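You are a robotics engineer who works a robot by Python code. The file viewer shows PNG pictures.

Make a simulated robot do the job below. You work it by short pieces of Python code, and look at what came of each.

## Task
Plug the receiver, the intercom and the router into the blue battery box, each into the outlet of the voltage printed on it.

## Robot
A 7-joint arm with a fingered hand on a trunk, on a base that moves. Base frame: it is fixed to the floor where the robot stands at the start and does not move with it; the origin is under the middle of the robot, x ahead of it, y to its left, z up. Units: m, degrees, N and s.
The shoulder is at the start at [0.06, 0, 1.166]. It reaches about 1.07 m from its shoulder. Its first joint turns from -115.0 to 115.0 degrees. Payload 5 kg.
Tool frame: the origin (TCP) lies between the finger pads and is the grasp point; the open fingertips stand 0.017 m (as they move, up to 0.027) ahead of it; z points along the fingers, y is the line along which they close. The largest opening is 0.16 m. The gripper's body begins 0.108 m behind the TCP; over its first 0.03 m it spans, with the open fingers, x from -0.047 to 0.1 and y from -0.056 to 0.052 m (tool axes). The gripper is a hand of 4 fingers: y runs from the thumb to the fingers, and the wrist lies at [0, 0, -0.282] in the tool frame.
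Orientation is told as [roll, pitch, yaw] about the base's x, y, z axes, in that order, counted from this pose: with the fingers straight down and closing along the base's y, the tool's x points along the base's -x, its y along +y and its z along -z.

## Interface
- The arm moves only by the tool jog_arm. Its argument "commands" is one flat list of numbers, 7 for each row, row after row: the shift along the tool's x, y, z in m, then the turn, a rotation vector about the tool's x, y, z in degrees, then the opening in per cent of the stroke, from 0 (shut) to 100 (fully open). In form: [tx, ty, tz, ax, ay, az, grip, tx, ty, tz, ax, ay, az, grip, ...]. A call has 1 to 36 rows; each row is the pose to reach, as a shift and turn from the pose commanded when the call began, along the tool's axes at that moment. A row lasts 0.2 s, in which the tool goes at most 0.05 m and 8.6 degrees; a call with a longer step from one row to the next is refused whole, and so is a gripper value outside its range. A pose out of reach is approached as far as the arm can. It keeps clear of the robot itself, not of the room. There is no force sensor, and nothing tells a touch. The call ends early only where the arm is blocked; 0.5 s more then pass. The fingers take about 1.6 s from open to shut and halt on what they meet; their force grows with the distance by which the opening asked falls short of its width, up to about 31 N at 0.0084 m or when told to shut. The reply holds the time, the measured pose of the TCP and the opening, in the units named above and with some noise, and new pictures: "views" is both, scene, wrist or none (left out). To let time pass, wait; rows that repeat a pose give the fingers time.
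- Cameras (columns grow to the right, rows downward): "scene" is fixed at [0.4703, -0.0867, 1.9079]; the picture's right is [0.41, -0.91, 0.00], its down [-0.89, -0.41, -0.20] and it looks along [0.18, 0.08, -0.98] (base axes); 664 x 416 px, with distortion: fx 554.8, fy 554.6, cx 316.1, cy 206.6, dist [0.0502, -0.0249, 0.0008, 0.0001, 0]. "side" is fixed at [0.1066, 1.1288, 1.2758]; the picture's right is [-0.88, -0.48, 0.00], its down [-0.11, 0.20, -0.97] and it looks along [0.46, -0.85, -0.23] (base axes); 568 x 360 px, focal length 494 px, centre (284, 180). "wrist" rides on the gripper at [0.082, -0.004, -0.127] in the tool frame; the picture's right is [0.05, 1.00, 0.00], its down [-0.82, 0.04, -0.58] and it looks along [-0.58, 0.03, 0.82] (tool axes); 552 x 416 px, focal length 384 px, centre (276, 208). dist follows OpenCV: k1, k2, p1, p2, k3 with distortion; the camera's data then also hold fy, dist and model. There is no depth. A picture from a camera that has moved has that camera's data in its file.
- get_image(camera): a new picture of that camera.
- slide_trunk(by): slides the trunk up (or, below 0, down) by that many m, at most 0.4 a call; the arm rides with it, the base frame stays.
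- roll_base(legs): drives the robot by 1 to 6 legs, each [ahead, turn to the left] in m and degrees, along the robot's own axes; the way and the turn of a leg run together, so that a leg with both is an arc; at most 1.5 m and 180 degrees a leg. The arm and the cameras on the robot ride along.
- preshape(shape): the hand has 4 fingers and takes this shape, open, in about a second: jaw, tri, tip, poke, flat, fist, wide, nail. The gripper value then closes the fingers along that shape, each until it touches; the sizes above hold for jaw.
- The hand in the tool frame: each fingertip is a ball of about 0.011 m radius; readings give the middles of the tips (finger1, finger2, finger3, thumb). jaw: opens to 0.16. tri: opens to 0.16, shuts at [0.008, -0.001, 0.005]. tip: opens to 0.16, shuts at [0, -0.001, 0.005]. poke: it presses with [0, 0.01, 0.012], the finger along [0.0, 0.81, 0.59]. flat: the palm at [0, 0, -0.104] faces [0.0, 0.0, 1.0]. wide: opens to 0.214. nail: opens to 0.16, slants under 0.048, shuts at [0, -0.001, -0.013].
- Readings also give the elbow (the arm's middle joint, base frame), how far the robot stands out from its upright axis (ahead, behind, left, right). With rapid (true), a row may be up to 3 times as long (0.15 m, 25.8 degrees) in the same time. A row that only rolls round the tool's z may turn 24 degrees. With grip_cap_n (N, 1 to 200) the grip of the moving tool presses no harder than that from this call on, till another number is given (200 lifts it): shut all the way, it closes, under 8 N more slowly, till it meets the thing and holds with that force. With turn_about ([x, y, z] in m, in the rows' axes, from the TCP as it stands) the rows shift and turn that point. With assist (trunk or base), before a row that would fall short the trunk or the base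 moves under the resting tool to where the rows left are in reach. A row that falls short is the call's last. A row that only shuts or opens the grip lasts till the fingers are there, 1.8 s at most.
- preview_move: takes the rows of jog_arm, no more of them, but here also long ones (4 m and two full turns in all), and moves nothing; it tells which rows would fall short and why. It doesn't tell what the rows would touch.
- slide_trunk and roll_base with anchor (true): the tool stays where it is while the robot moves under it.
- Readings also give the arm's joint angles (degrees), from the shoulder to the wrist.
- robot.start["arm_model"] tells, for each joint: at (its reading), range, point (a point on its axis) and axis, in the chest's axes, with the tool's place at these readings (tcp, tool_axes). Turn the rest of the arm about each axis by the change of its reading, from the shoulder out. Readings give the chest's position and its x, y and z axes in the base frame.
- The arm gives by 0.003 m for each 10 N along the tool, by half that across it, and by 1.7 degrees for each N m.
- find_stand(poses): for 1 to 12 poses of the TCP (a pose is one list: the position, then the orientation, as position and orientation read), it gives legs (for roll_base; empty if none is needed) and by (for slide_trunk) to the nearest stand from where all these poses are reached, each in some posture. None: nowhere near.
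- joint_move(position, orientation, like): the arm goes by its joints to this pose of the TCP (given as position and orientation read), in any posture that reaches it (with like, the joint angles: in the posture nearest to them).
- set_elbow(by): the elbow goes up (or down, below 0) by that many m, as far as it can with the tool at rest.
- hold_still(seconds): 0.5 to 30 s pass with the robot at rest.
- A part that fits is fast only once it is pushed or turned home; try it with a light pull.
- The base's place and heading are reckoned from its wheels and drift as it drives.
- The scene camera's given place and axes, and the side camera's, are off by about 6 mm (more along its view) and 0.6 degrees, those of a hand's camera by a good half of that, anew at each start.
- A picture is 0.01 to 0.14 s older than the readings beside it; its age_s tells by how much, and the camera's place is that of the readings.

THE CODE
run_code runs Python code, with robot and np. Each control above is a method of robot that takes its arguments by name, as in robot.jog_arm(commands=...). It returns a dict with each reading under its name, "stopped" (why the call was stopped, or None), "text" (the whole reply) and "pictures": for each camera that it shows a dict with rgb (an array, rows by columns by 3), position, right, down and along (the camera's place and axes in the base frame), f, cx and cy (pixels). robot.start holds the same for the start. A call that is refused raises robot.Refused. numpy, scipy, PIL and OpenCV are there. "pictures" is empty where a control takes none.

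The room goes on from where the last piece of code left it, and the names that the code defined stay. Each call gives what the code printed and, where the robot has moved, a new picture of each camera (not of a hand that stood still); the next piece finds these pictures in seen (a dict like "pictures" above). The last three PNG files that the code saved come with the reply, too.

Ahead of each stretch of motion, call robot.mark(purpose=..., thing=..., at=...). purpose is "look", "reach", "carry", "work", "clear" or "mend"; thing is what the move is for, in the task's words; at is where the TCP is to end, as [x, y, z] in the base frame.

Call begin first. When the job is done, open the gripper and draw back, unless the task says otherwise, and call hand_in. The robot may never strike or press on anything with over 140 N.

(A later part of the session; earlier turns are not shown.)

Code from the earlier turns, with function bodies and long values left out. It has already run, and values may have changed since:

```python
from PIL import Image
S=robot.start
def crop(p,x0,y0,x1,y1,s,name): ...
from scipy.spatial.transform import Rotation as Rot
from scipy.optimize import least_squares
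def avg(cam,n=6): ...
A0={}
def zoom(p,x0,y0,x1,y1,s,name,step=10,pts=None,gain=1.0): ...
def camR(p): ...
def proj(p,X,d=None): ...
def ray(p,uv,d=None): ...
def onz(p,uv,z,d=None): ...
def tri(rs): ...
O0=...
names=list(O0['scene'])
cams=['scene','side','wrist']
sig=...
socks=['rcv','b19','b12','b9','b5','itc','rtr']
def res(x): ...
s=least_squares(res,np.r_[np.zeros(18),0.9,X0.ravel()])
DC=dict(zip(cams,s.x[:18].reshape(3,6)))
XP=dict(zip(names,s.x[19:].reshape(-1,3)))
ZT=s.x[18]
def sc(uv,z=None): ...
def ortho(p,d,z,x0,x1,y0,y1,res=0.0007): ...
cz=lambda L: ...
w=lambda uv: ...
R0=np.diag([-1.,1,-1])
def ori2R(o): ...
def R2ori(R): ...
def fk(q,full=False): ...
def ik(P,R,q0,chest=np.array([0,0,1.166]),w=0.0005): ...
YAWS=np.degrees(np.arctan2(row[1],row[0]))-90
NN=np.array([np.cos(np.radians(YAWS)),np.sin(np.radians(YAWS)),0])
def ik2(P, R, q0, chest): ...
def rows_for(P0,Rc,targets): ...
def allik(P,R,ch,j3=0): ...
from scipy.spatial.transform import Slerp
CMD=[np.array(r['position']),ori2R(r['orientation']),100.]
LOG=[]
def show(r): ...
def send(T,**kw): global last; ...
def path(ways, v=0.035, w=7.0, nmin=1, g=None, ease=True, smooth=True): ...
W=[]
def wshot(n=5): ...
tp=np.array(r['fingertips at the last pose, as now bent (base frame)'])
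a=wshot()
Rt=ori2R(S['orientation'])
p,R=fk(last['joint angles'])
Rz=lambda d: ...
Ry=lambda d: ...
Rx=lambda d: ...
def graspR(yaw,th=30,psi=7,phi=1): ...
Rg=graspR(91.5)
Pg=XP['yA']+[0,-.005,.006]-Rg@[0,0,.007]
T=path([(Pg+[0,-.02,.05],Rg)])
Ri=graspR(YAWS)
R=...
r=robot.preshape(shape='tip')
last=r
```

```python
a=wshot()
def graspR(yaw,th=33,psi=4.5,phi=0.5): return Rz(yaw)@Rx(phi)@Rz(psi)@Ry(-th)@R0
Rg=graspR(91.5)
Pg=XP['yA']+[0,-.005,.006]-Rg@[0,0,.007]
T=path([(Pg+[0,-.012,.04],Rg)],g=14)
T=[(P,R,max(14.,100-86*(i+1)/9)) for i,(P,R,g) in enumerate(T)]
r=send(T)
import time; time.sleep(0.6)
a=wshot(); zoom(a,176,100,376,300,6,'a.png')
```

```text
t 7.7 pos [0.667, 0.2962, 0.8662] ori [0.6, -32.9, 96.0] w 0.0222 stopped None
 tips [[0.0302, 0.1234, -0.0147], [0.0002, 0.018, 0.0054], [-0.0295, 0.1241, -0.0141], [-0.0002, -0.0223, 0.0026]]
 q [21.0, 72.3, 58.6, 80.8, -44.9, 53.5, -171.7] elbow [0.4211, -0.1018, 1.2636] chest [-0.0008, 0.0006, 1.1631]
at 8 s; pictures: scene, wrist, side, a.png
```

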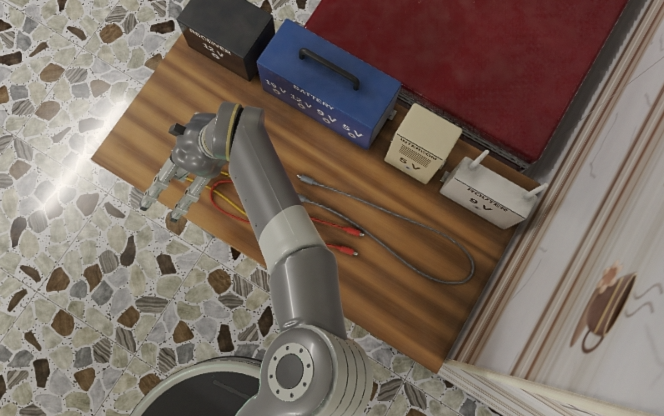

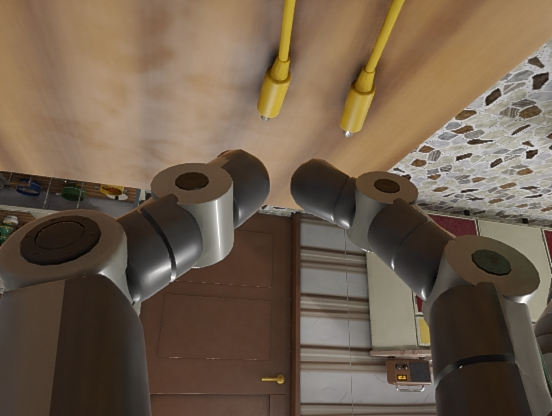

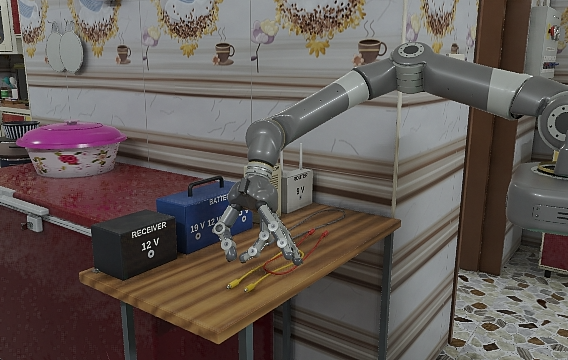

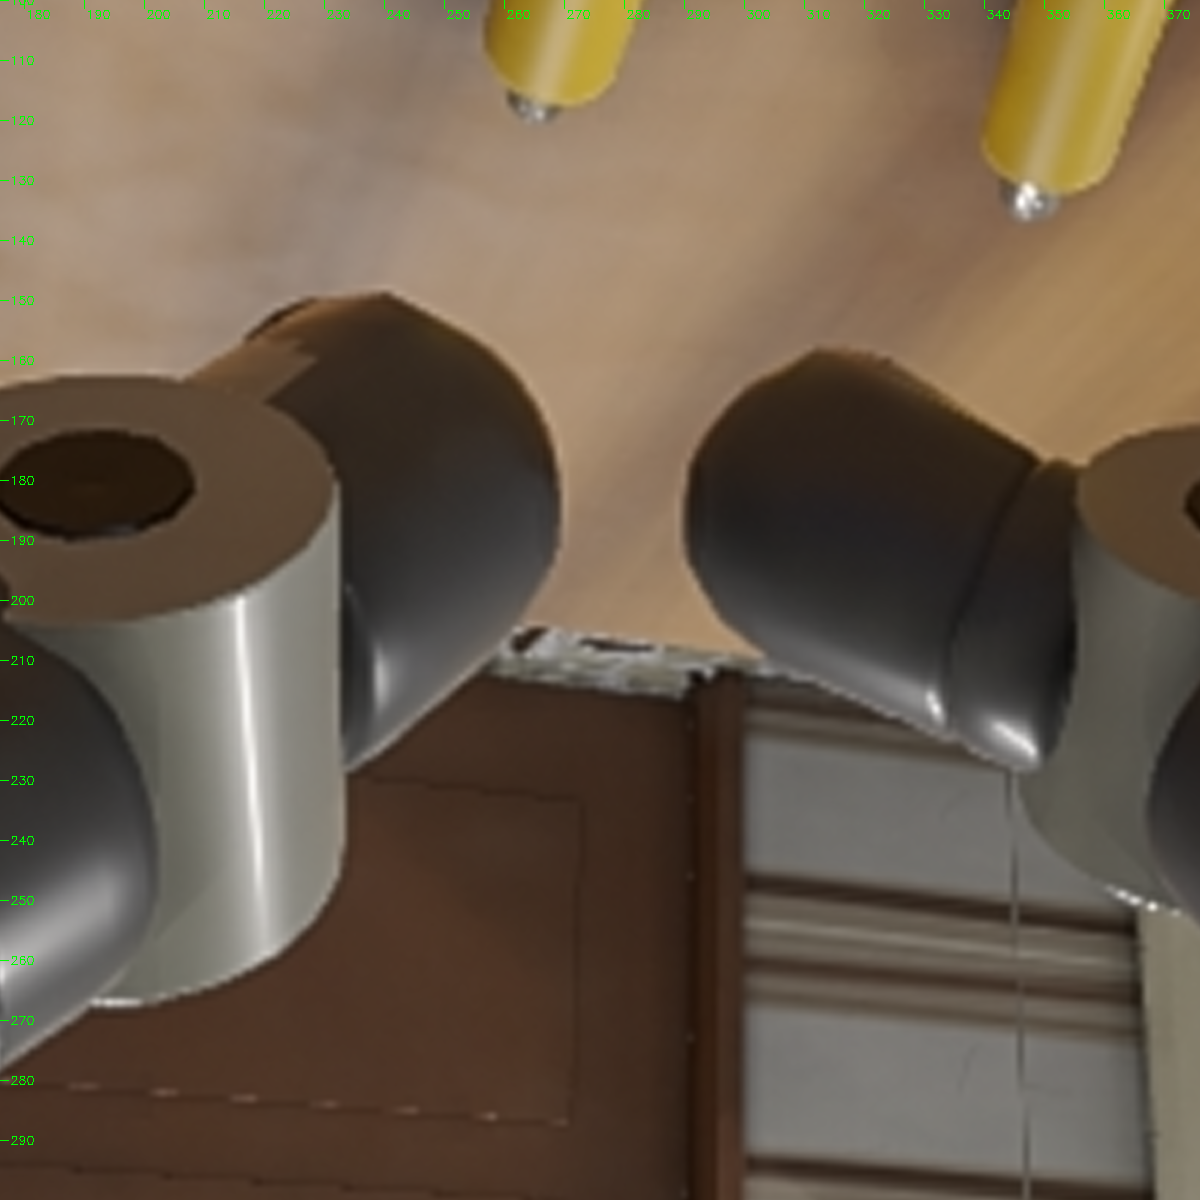

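```python
def tipsnow():
    r=robot.preview_move(commands=[0,0,0,0,0,0,CMD[2]]); return np.array(r['fingertips at the last pose, as now bent (base frame)'])
tp=tipsnow(); print(CMD[0],(tp-CMD[0])@CMD[1])
a=W[-1]
Rt=ori2R(last['orientation']); print('cam in tool',Rt.T@(a['position']-np.array(last['position'])))
print(proj(a,tp), (tp-a['position'])@a['along'])
zoom(a,150,30,400,260,5,'a.png',pts=proj(a,np.vstack([tp,XP['yA'],XP['yB']])),gain=1.5)
b,_=avg('side',8); zoom(b,200,180,320,300,9,'b.png',gain=1.6,pts=proj(b,tp,DC['side']))
print(last['text'])
```

```text
[0.6661 0.2979 0.8647] [[ 0.0299  0.1232 -0.0149]
 [ 0.0004  0.0179  0.0043]
 [-0.0297  0.1232 -0.0144]
 [ 0.0001 -0.0221  0.0017]]
cam in tool [ 0.0813 -0.0035 -0.1276]
[[648.9051 153.2716]
 [319.3428 183.8454]
 [561.8329 278.8345]
 [220.4567 183.2802]] [0.1283 0.1573 0.1629 0.154 ]
t: 7.7
position: [0.667, 0.2962, 0.8662]
orientation: [0.6, -32.9, 96.0]
grip_width: 0.0222
shape: tip
fingertips: [[0.0302, 0.1234, -0.0147], [0.0002, 0.018, 0.0054], [-0.0295, 0.1241, -0.0141], [-0.0002, -0.0223, 0.0026]]
joint angles: [21.0, 72.3, 58.6, 80.8, -44.9, 53.5, -171.7]
elbow: [0.4211, -0.1018, 1.2636]
joints allow a turn about the tool's z of: [360.0, 0.0]
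trunk travel left (down, up): [-0.775, 0.215]
robot x, y, heading: [-0.0036, -0.0021, -0.1]
stands out: [0.75, 0.302, 0.345, 0.345]
chest position: [-0.0008, 0.0006, 1.1631]
chest axes: [[1.0, 0.0, 0.0], [0.0, 1.0, 0.0], [0.0, 0.0, 1.0]]
at 8 s; pictures: scene, wrist, side, a.png, b.png
```

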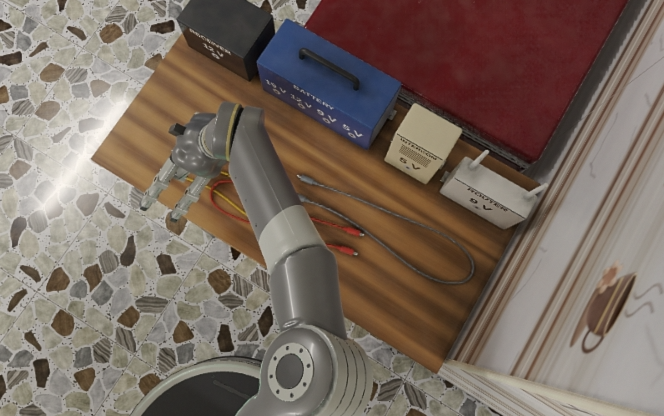

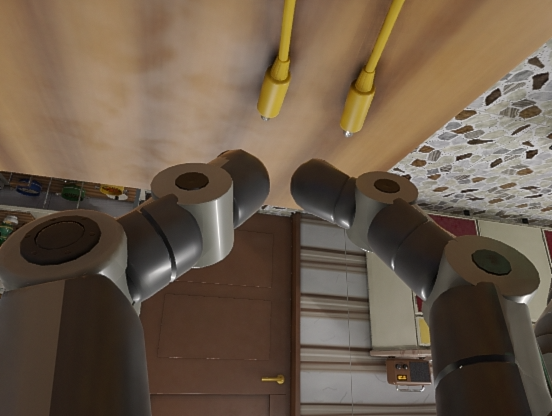

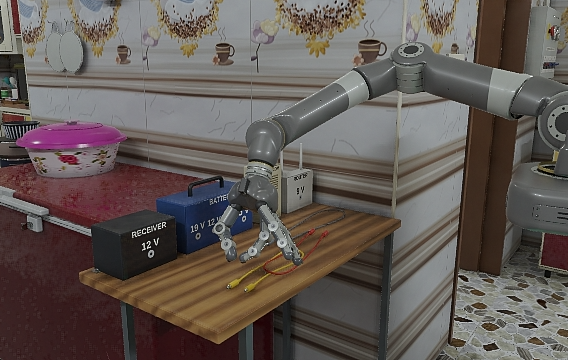

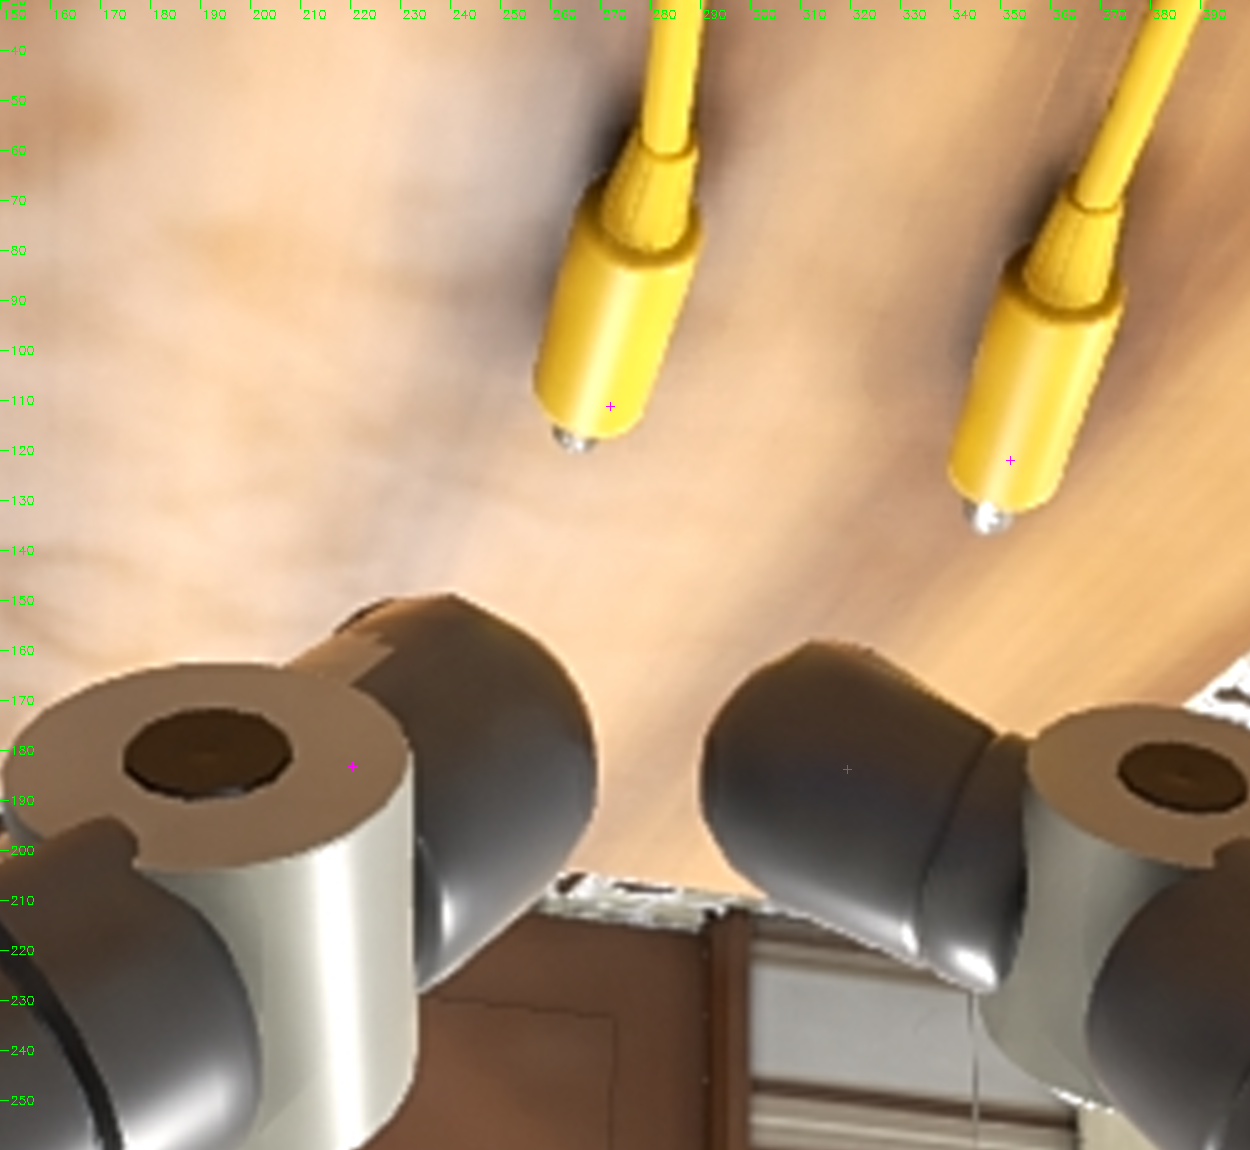

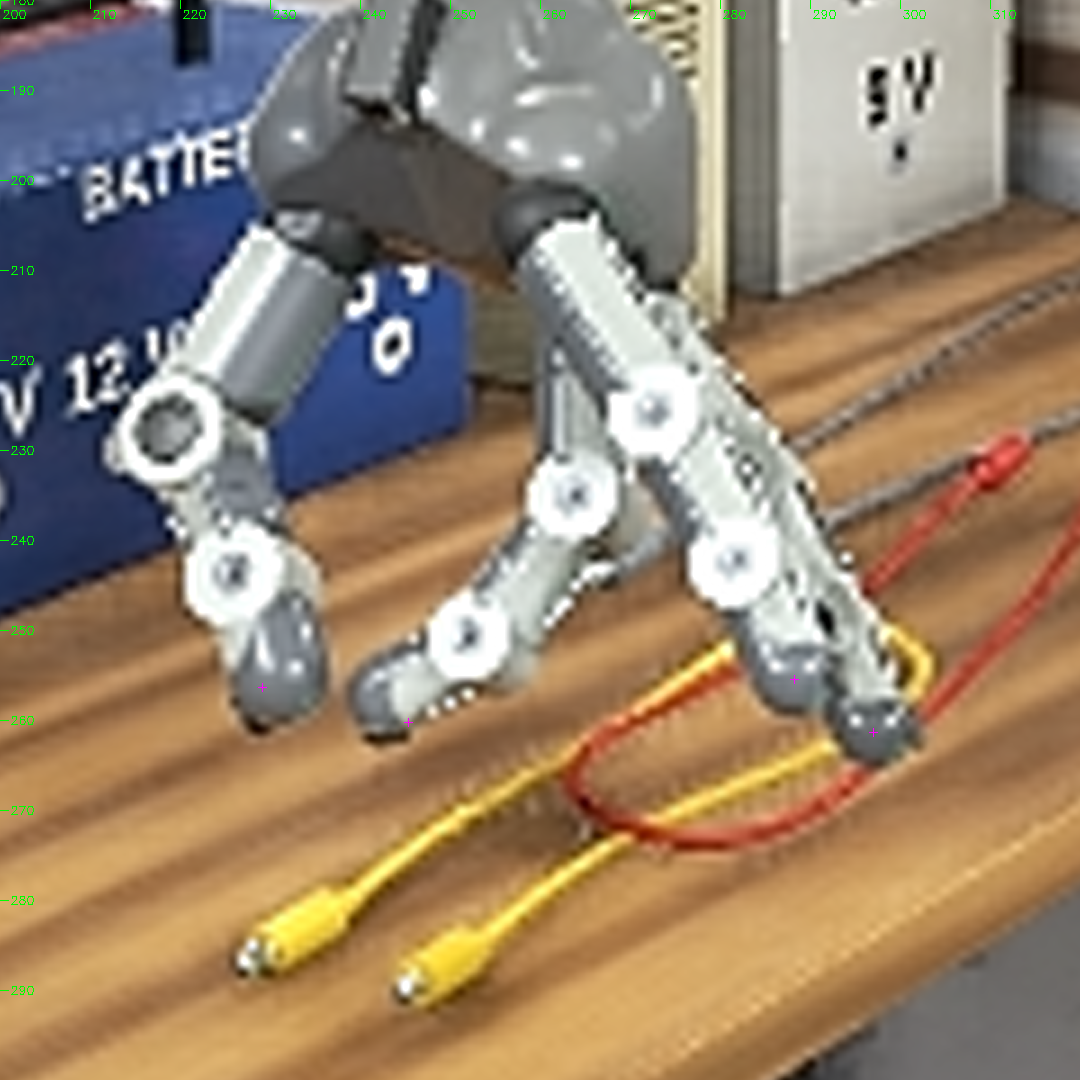

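```python
camT=dict(position=np.array([0.0826,-0.005,-0.129]),right=np.array([0.0508,0.9987,0.0002]),down=np.array([-0.815,0.0415,-0.578]),along=np.array([-0.5773,0.0292,0.816]),f=384.1,cx=276.,cy=208.)
tn=np.array([[0,0.0255,-0.0111],[0,-0.0308,-0.0144]])
o1=zoom(W[0],100,130,460,300,4,'a.png',gain=1.5,pts=proj(camT,tn)); print(proj(camT,tn))
o2=zoom(W[1],0,110,552,280,1440/552,'a.png',gain=1.5,pts=proj(camT,np.array([[0.0006,0.0848,0.0077],[0.0006,-0.0898,0.0053]])))
o3=zoom(W[2],100,130,460,300,4,'a.png',gain=1.5,pts=proj(camT,W[2]['tips'][[1,3]])); print(proj(camT,W[2]['tips'][[1,3]]))
Image.fromarray(np.vstack([o1[100:500],o2[:,:1440] if o2.shape[1]>=1440 else np.pad(o2,((0,0),(0,1440-o2.shape[1]),(0,0))),o3[:500]])).save('a.png')
```

```text
[[345.2409 208.6538]
 [193.6191 207.5109]]
[[321.255  184.2057]
 [222.2169 184.3911]]
at 8 s; pictures: a.png
```

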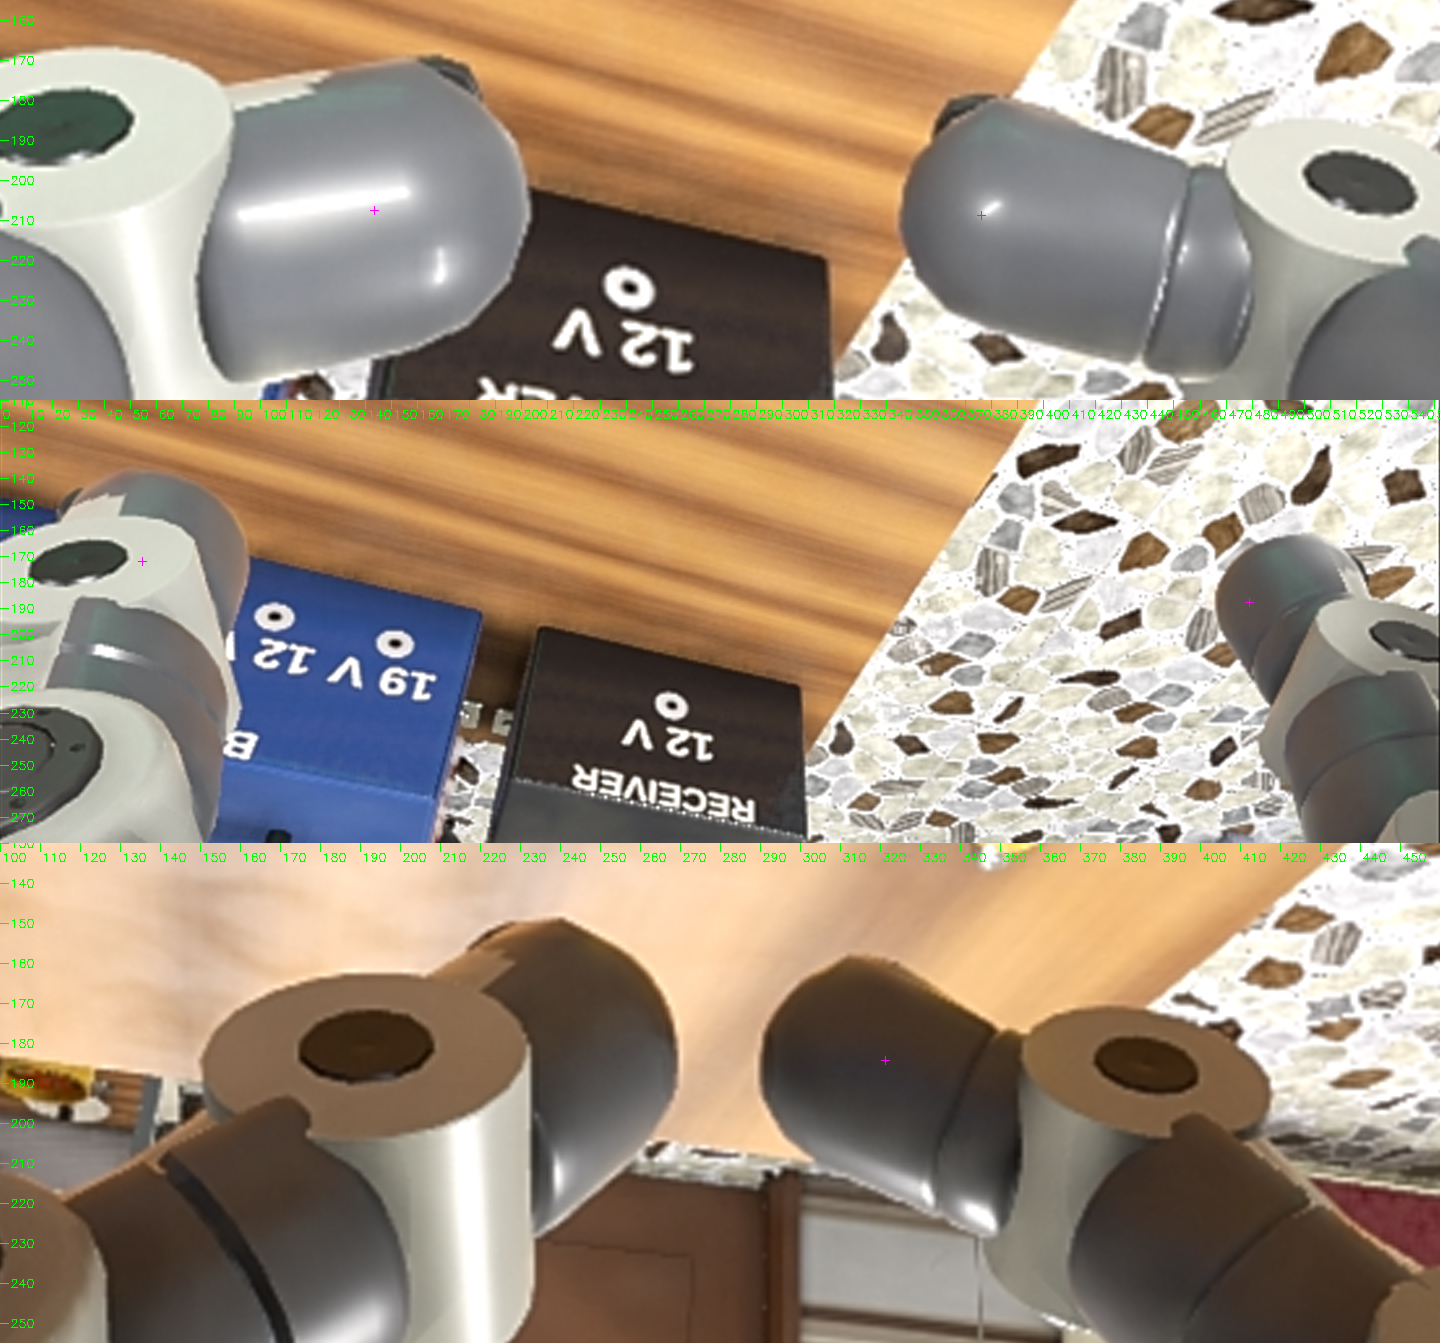

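```python
r=robot.hold_still(seconds=0.5); last=r; show(r)
a=wshot(); zoom(a,150,30,400,260,5,'a.png',pts=proj(camT,a['tips'][[1,3]]),gain=1.5)
Rt=ori2R(last['orientation']); print('cam in tool',Rt.T@(a['position']-np.array(last['position'])),(Rt.T@camR(a)).T)
```

```text
t 8.2 pos [0.6673, 0.2962, 0.8658] ori [0.6, -32.8, 95.9] w 0.0242 stopped None
 tips [[0.0301, 0.1247, -0.0148], [-0.0001, 0.0207, 0.0062], [-0.0295, 0.124, -0.0148], [0.0004, -0.024, 0.0042]]
 q [20.9, 72.3, 58.5, 80.9, -44.9, 53.3, -171.5] elbow [0.4214, -0.1034, 1.2641] chest [-0.0007, 0.0007, 1.1631]
cam in tool [ 0.0818 -0.0031 -0.128 ] [[ 0.0489  0.9988  0.0014]
 [-0.8157  0.0407 -0.5771]
 [-0.5765  0.0271  0.8167]]
at 8 s; pictures: scene, wrist, side, a.png
```

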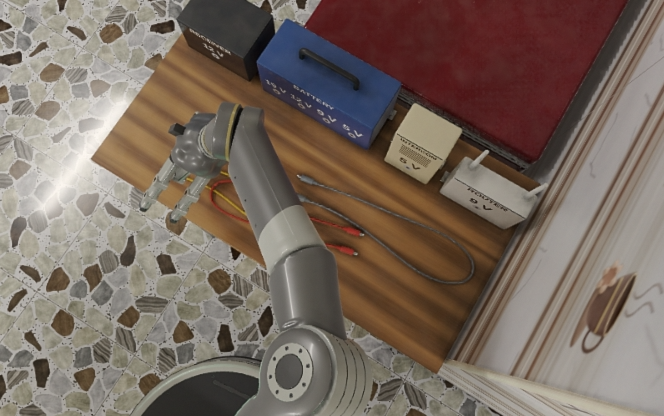

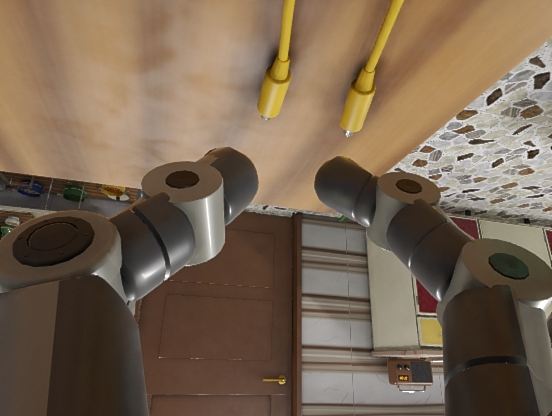

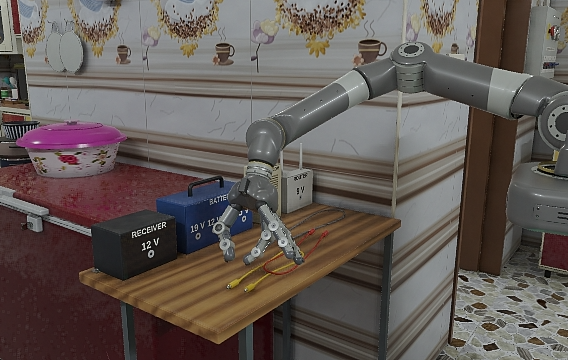

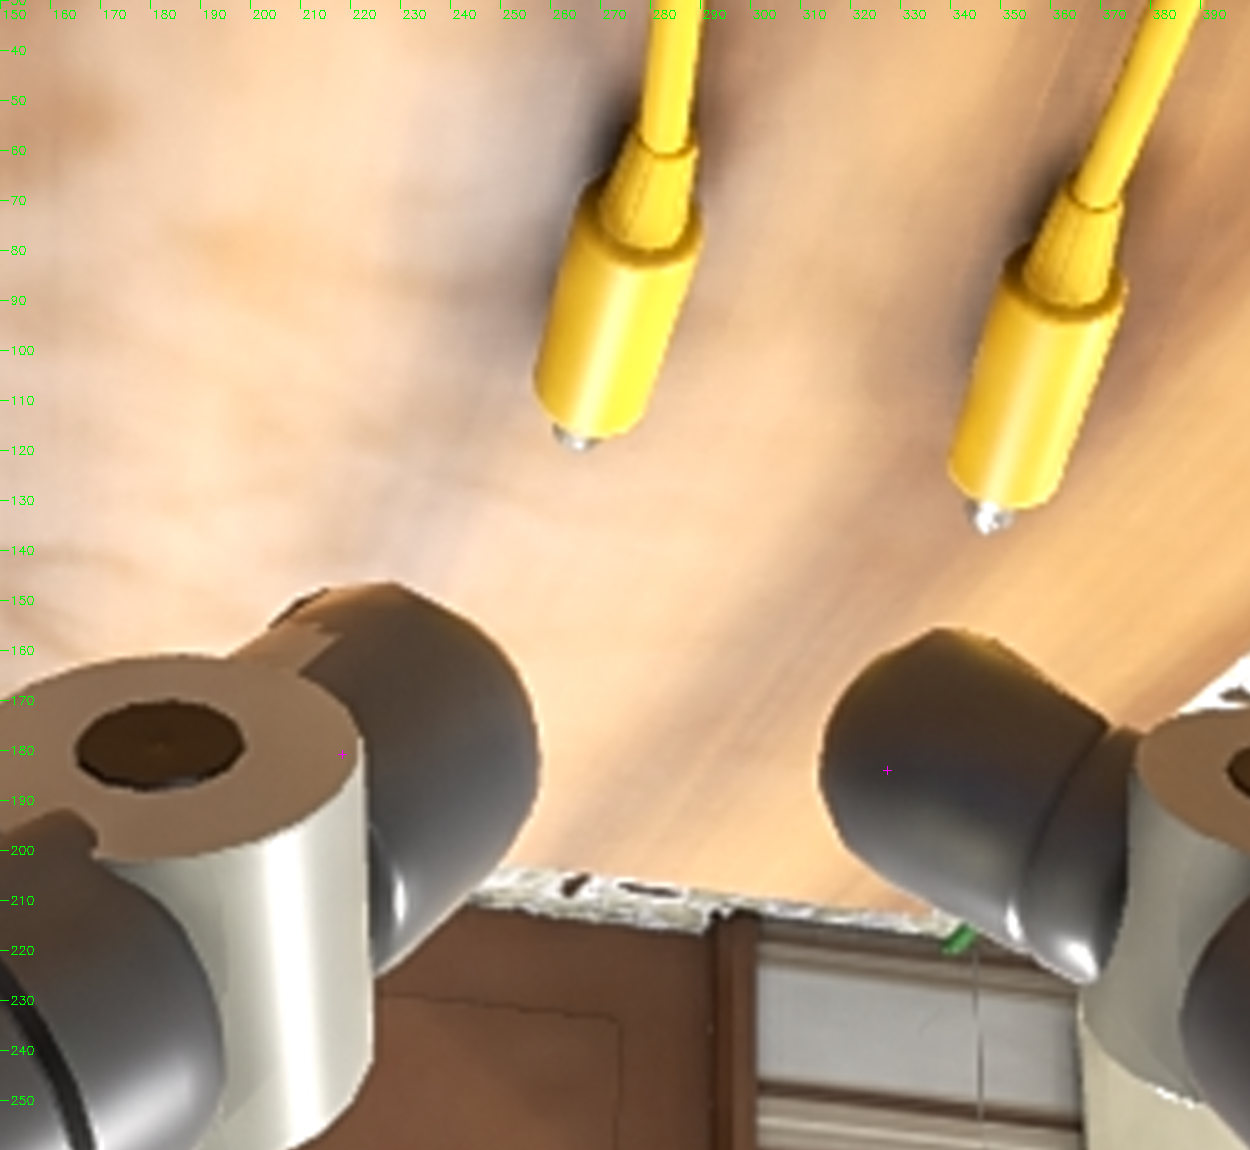

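```python
from scipy.ndimage import map_coordinates, gaussian_filter
def frame(ax):
    ax=ax/np.linalg.norm(ax); l=np.cross([0,0,1.],ax); l/=np.linalg.norm(l); return ax,l,np.cross(ax,l)
def axis(yaw,pit=0.): 
    y,p=np.radians(yaw),np.radians(pit); return np.array([np.cos(y)*np.cos(p),np.sin(y)*np.cos(p),np.sin(p)])
def campos(p,d):
    return np.array(p['position'])+(camR(p)@d[:3] if d is not None else 0)
def circ(C,ax,r,ang,ref):
    e1=ref-ax*(ref@ax); e1=e1/np.linalg.norm(e1); e2=np.cross(ax,e1)
    return C+r*(np.outer(np.cos(ang),e1)+np.outer(np.sin(ang),e2))
def plug_contour(p,d,F,ax,rb,Lb,parts=('side','front','rearfar'),ts=np.linspace(.12,.88,9)):
    # returns 3D points on visible outline and 3D inner reference points (for normals)
    c=campos(p,d); v=c-F; h=np.linalg.norm(v-ax*(v@ax)); a0=np.arccos(rb/h)
    pts=[];tan=[]
    if 'side' in parts:
        for sg in(1,-1):
            for t in ts:
                X=circ(F-ax*Lb*t,ax,rb,np.array([sg*a0]),v)[0]; pts.append(X); tan.append(-sg*ax)
    def arc(C,r,angs,sg):
        X=circ(C,ax,r,angs,v); X2=circ(C,ax,r,angs+.01,v)
        pts.extend(X); tan.extend(sg*(X2-X))
    behind=(v@ax)<-Lb; front=(v@ax)>0
    if 'front' in parts:
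        if not front: arc(F,rb,np.radians([-62,-54,-46,-38,38,46,54,62]),1)
    if 'frontmid' in parts: arc(F,rb,np.radians([-30,-20,-10,0,10,20,30]),1)
    if 'rearnear' in parts: arc(F-ax*Lb,rb,np.radians([-62,-52,-42,42,52,62]),-1)
    return np.array(pts),np.array(tan)
def chan(im,col):
    im=np.asarray(im,float); s=im.sum(2)+30
    if col=='y': return (np.minimum(im[...,0]*0.95,im[...,1]*1.15)-im[...,2]*1.0+1.5*(im[...,1]-.7*im[...,0]))/s*300
    if col=='r': return (im[...,0]-im[...,1]*1.2)/s*300
    if col=='g': return (im[...,2]-im[...,0])/s*300
def edges(p,d,X,Tn,ch,cen,rng=3.0):
    u=proj(p,X,d); t=proj(p,X+Tn/np.linalg.norm(Tn,axis=1)[:,None]*1e-4,d)-u; t/=np.linalg.norm(t,axis=1)[:,None]
    n=np.c_[t[:,1],-t[:,0]]; n*=np.sign(((u-proj(p,cen,d))*n).sum(1))[:,None]
    ss=np.arange(-rng,rng+.01,.1); E=[];Wt=[]
    for ui,ni,ti in zip(u,n,t):
        pr=np.mean([map_coordinates(ch,[(ui[1]+k*ti[1]+ss*ni[1]),(ui[0]+k*ti[0]+ss*ni[0])],order=3,prefilter=False) for k in(-.7,0,.7)],0)
        g=-np.gradient(pr); i=np.argmax(g); E.append(ui+ss[i]*ni); Wt.append(g[i]*10)
    return np.array(E),n,np.array(Wt)
def blob(p,uv,rad,dark=True):
    im=np.asarray(p['rgb'],float).mean(2); u=np.array(uv,float)
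    for _ in range(8):
        x0,y0=int(u[0])-int(rad)-2,int(u[1])-int(rad)-2; n=2*int(rad)+6
        sub=im[y0:y0+n,x0:x0+n]; yy,xx=np.mgrid[y0:y0+n,x0:x0+n]
        m=np.clip(rad+.5-np.hypot(xx-u[0],yy-u[1]),0,1)
        hi=np.percentile(sub[m>.5],80); lo=sub[m>.5].min()
        w=np.clip(hi-.25*(hi-lo)-sub,0,None)*m
        u=np.array([(w*xx).sum(),(w*yy).sum()])/w.sum()
    return u
VW=[A0['wrist'],W[1],W[3]]
OW=[dict(O0['wrist']),dict(rcv=(257.3,226.7),b19=(151.5,203.5),b12=(105,193)),{}]
for p,o in zip(VW,OW):
    for n in socks:
        if n in o: o[n]=tuple(blob(p,o[n],2.7)); print(n,o[n])
ims=[np.clip(chan(p['rgb'],'y')*1.5+30,0,255).astype(np.uint8) for p in VW]
Image.fromarray(np.hstack(ims)).save('a.png')
zoom(W[1],240,20,320,100,10,'b.png',step=5)
```

```text
rcv (np.float64(259.8910073770618), np.float64(309.23869954259135))
b19 (np.float64(174.59189321748875), np.float64(298.7079876681614))
b12 (np.float64(139.43266338528846), np.float64(294.2750478534318))
b9 (np.float64(103.52914186622729), np.float64(289.8700441548104))
rcv (np.float64(257.407234205001), np.float64(226.94445504867343))
b19 (np.float64(151.33553777403603), np.float64(203.10308735462291))
b12 (np.float64(105.18318439266167), np.float64(192.85590819783295))
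at 8 s; pictures: a.png, b.png
```

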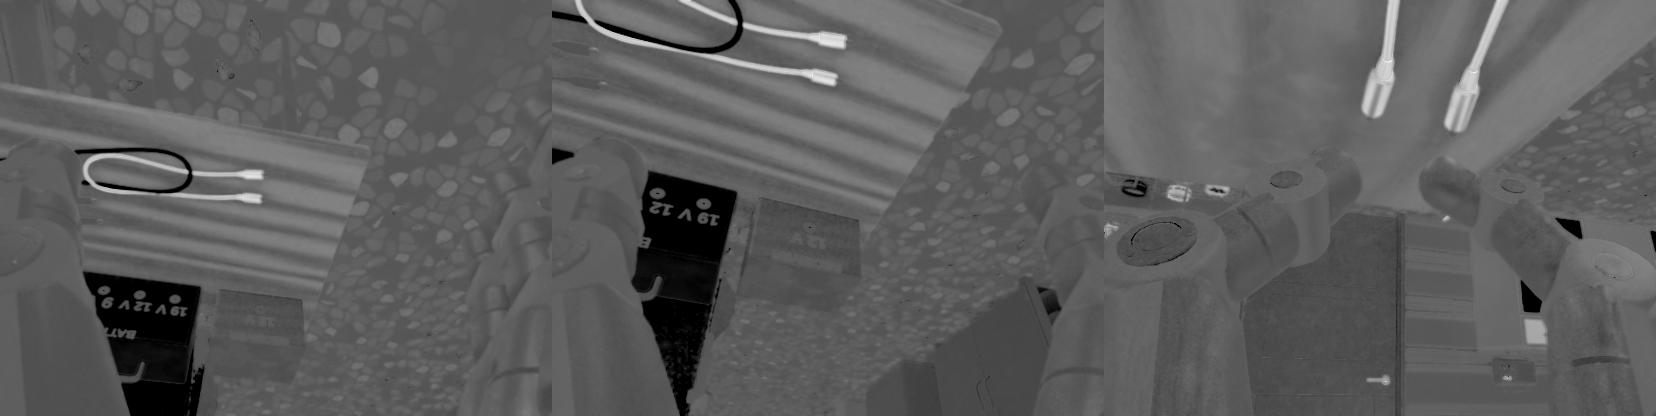

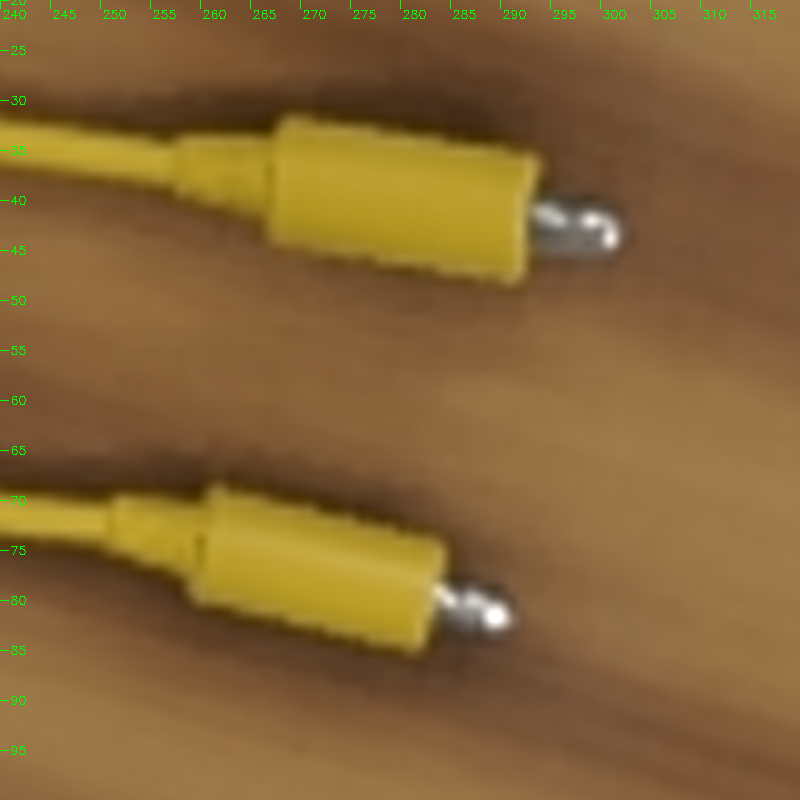

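```python
PO=[(0,'yB',(244.4,174.1),(262.5,174.5)),(0,'yA',(243.2,197.0),(260.5,198.2)),(1,'yB',(267.2,38.0),(293.0,42.0)),(1,'yA',(259.9,74.2),(283.2,79.6))]
BALL=[(np.array([0,0.0255,-0.0111]),(353,208)),(np.array([0,-0.0308,-0.0144]),(199,206)),(np.array([0,0.0207,0.0062]),(339.5,182.5)),(np.array([0,-0.024,0.0042]),(226,181.5))]
camT['position']=np.array([0.0821,-0.004,-0.1283])
pn=[n for n in names if n not in('yA','yB')]
def unpack(x):
    D=x[:18].reshape(3,6); zt,rb,Lb=x[18:21]; pl={'yA':x[21:24],'yB':x[24:27]}; dv=x[27:27+18].reshape(3,6); X=dict(zip(pn,x[45:].reshape(-1,3)))
    PL={k:(np.array([v[0],v[1],zt+rb]),axis(v[2])) for k,v in pl.items()}
    for k,(F,ax) in PL.items(): X[k]=F-ax*Lb/2
    return D,zt,rb,Lb,PL,dv,X
ED={}
parts=('side','front')
RN={'yA':[(277.8,83.4)],'yB':[(362.2,94.3)]}
def res2(x):
    D,zt,rb,Lb,PL,dv,X=unpack(x); r=[]
    for i,c in enumerate(cams): r+=list(D[i]/sig[c])
    r+=list((dv/np.r_[[.0005]*3,[np.radians(.07)]*3]).ravel())
    for i,c in enumerate(cams[:2]):
        ns=list(O0[c]); e=proj(A0[c],np.array([X[n] for n in ns]),D[i])-np.array([O0[c][n] for n in ns])
        r+=list((e/np.array([.25 if n in socks else .6 for n in ns])[:,None]).ravel())
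    for j,(p,o) in enumerate(zip(VW,OW)):
        for n,u in o.items(): r+=list((proj(p,X[n],D[2]+dv[j])[0]-u)/(.15 if n in socks else .7))
    for j,k,ur,uf in PO:
        F,ax=PL[k]; r+=list(((proj(VW[j],np.array([F-ax*Lb,F]),D[2]+dv[j])-np.array([ur,uf]))/.35).ravel())
    for k,(F,ax) in PL.items():
        d=D[2]+dv[2]
        if k in ED:
            Xc,_=plug_contour(VW[2],d,F,ax,rb,Lb,parts); E,n,w=ED[k]; r+=list(((proj(VW[2],Xc,d)-E)*n).sum(1)/.5)
        else: r+=list((proj(VW[2],F,d)[0]-{'yA':(268,107.6),'yB':(351,122)}[k])/1.)
        r.append((proj(VW[2],circ(F-ax*Lb,ax,rb,np.array([0.]),campos(VW[2],d)-F),d)[0,1]-RN[k][0][1])/.7)
    for Pt,u in BALL: r+=list((proj(camT,Pt,D[2])[0]-u)/3.)
    for n in pn:
        if 'BF' in n: r.append((X[n][2]-zt)/.0005)
    for n in socks[2:]+['rcv']: r.append((X[n][2]-X['b19'][2])/.0002)
    for n in('rA','rB','gAt','gBt'): r.append((X[n][2]-zt-rb)/.0005)
    r.append((rb-.006)/.001)
    return np.array(r)
x=np.r_[s.x[:18],ZT,.006,.026,.665,.331,91,.623,.333,91,np.zeros(18),np.array([XP[n] for n in pn]).ravel()]
chy=chan(VW[2]['rgb'],'y')
for it in range(3):
    s2=least_squares(res2,x,x_scale='jac'); x=s2.x
    D,zt,rb,Lb,PL,dv,X=unpack(x)
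    if it<2:
      for k,(F,ax) in PL.items():
        Xc,Tn=plug_contour(VW[2],D[2]+dv[2],F,ax,rb,Lb,parts); ED[k]=edges(VW[2],D[2]+dv[2],Xc,Tn,chy,F-ax*Lb/2)
print('rms',np.sqrt(np.mean(s2.fun**2)),'zt',zt,'rb',rb,'Lb',Lb,PL); print(np.c_[D[:,:3],np.degrees(D[:,3:])]); print(np.c_[dv[:,:3],np.degrees(dv[:,3:])])
sd=np.sqrt(np.diag(np.linalg.inv(s2.jac.T@s2.jac))); print(sd[12:27])
for n in socks: print(n,X[n])
print([proj(camT,Pt,D[2])[0]-u for Pt,u in BALL])
pts=np.vstack([proj(VW[2],plug_contour(VW[2],D[2]+dv[2],F,ax,rb,Lb,('side','front','frontmid','rearnear'))[0],D[2]+dv[2]) for F,ax in PL.values()])
zoom(VW[2],245,45,395,145,9,'a.png',pts=pts)
```

```text
rms 0.9684534293316138 zt 0.8034335964483322 rb 0.005755563811211104 Lb 0.026437057769082745 {'yA': (array([0.6718, 0.3244, 0.8092]), array([0.0587, 0.9983, 0.    ])), 'yB': (array([0.6278, 0.3273, 0.8092]), array([-0.1168,  0.9932,  0.    ]))}
[[-0.0009 -0.0029 -0.0046  0.4557  0.1071  0.0241]
 [ 0.002   0.0037  0.0016  0.1628 -0.0881 -0.288 ]
 [-0.0024 -0.      0.0064 -0.1576 -0.579  -0.5219]]
[[-0.0005  0.0001 -0.0001 -0.0232 -0.0894  0.1095]
 [ 0.0002  0.0003  0.     -0.0568  0.0353 -0.011 ]
 [ 0.0002 -0.0002  0.0004  0.0558  0.0141 -0.14  ]]
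[0.0006 0.0006 0.0012 0.0022 0.0024 0.0023 0.0011 0.0001 0.0003 0.0006 0.0009 0.4054 0.0007 0.0008 0.4222]
rcv [0.8874 0.3318 0.8414]
b19 [0.8689 0.1826 0.8415]
b12 [0.8616 0.1229 0.8415]
b9 [0.8543 0.0629 0.8416]
b5 [0.8468 0.0034 0.8415]
itc [ 0.8301 -0.126   0.8415]
rtr [ 0.8105 -0.2806  0.8415]
[array([4.0544, 0.2704]), array([-1.5972, -0.3908]), array([-1.5688, -0.4157]), array([-2.3786, -2.6816])]
at 8 s; pictures: a.png
```

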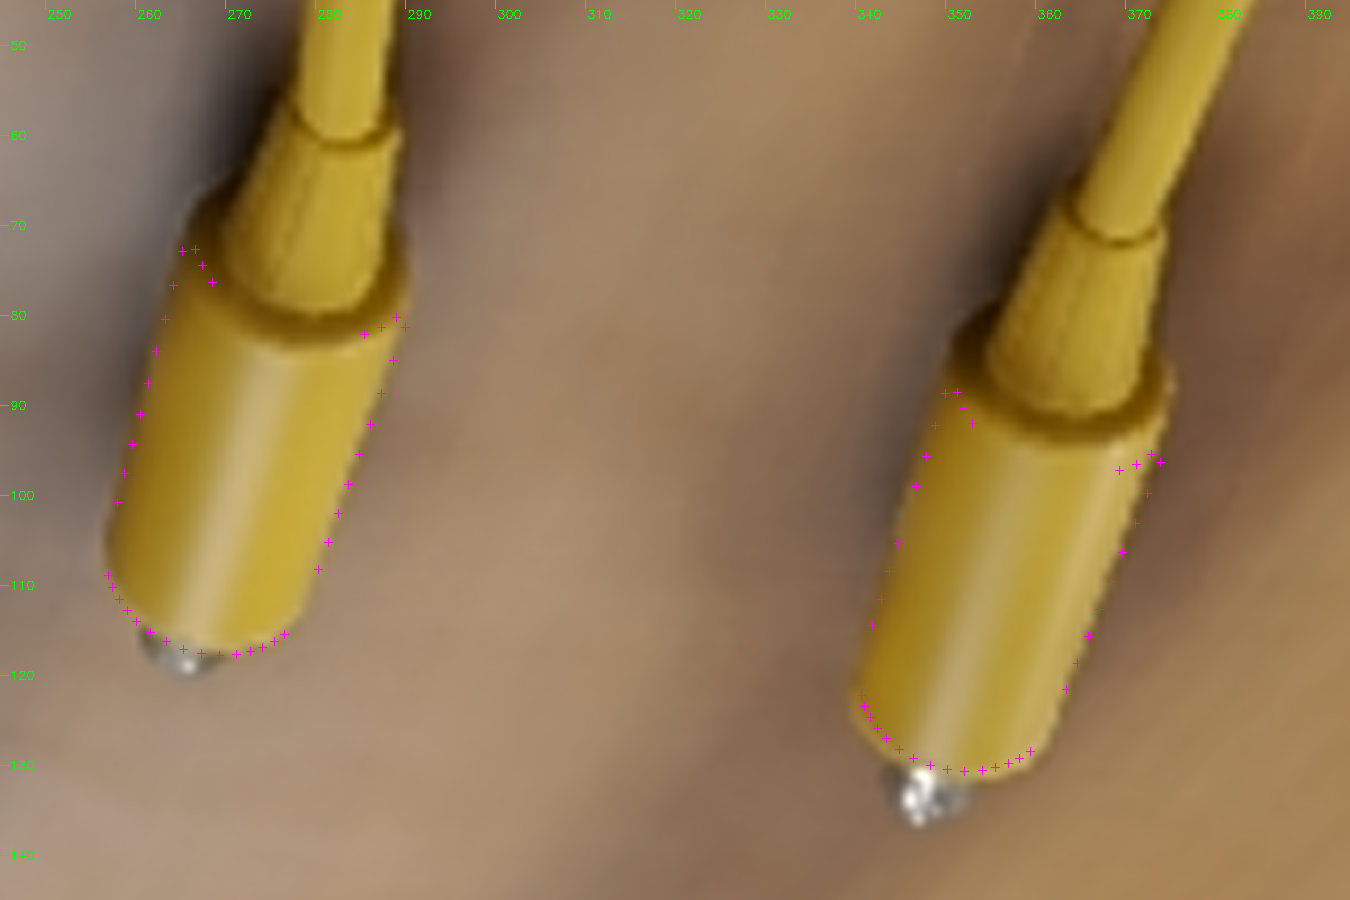

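```python
def unpack(x):
    D=x[:18].reshape(3,6); zt,rb,Lb=x[18:21]; pl={'yA':x[21:26],'yB':x[26:31]}; dv=x[31:49].reshape(3,6); X=dict(zip(pn,x[49:].reshape(-1,3)))
    PL={k:(np.array(v[:3]),axis(v[3],v[4])) for k,v in pl.items()}
    for k,(F,ax) in PL.items(): X[k]=F-ax*Lb/2
    return D,zt,rb,Lb,PL,dv,X
def res3(x):
    D,zt,rb,Lb,PL,dv,X=unpack(x)
    return np.r_[res2(x),[(X[k][2]-zt-rb)/.0007 for k in PL],x[25]/5,x[30]/5]
x=np.r_[s2.x[:21],.6718,.3244,.8092,90,0,.6278,.3273,.8092,93,0,s2.x[27:]]
for it in range(3):
    s3=least_squares(res3,x,x_scale='jac'); x=s3.x
    D,zt,rb,Lb,PL,dv,X=unpack(x)
    if it<2:
      for k,(F,ax) in PL.items():
        Xc,Tn=plug_contour(VW[2],D[2]+dv[2],F,ax,rb,Lb,parts); ED[k]=edges(VW[2],D[2]+dv[2],Xc,Tn,chy,F-ax*Lb/2,2.)
print('rms',np.sqrt(np.mean(s3.fun**2)),'zt',zt,'rb',rb,'Lb',Lb,x[21:26],x[26:31]); print(np.c_[D[:,:3],np.degrees(D[:,3:])]); print(np.c_[dv[:,:3],np.degrees(dv[:,3:])])
sd=np.sqrt(np.diag(np.linalg.inv(s3.jac.T@s3.jac))); print(sd[12:31])
for n in socks: print(n,X[n])
print([proj(camT,Pt,D[2])[0]-u for Pt,u in BALL])
print(np.where(np.abs(s3.fun)>2)[0],s3.fun[np.abs(s3.fun)>2],len(s3.fun))
pts=np.vstack([proj(VW[2],plug_contour(VW[2],D[2]+dv[2],F,ax,rb,Lb,('side','front','frontmid','rearnear'))[0],D[2]+dv[2]) for F,ax in PL.values()])
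zoom(VW[2],245,45,395,145,9,'a.png',pts=pts)
zoom(A0['side'],220,268,266,298,24,'b.png',step=5,gain=1.4,pts=proj(A0['side'],np.array([F-ax*t for F,ax in PL.values() for t in(-.009,0,Lb)]),D[1]))
```

```text
rms 0.46527511836651336 zt 0.8008342226539319 rb 0.005944569825443161 Lb 0.026441273053740326 [ 0.6709  0.3275  0.8054 86.5845 -2.1906] [ 0.6263  0.3288  0.8095 95.7984  6.7557]
[[-0.0012 -0.0013 -0.0036  0.4227 -0.0411  0.3721]
 [-0.001   0.0037 -0.0051  0.0516  0.1304 -0.2336]
 [-0.0031  0.0002  0.0045 -0.0201 -0.3079 -0.0692]]
[[-0.0004 -0.0001 -0.0002  0.0185 -0.0725  0.0245]
 [ 0.0002  0.0001  0.0003 -0.0206  0.0553 -0.0274]
 [ 0.0001  0.0001  0.     -0.0052  0.0018 -0.0015]]
[0.0007 0.0006 0.0013 0.0023 0.0025 0.0025 0.0012 0.0001 0.0003 0.0006 0.0009 0.0012 0.422  0.7919 0.0008 0.0009 0.0011 0.4537 0.8069]
rcv [0.8871 0.3335 0.839 ]
b19 [0.8672 0.1839 0.839 ]
b12 [0.8593 0.1242 0.839 ]
b9 [0.8515 0.0644 0.839 ]
b5 [0.844  0.0046 0.8389]
itc [ 0.8264 -0.1247  0.839 ]
rtr [ 0.8059 -0.2792  0.839 ]
[array([ 2.9196, -0.1402]), array([-0.4856,  0.4574]), array([-2.7166, -0.265 ]), array([-2.063 , -1.6404])]
[] [] 283
at 8 s; pictures: a.png, b.png
```

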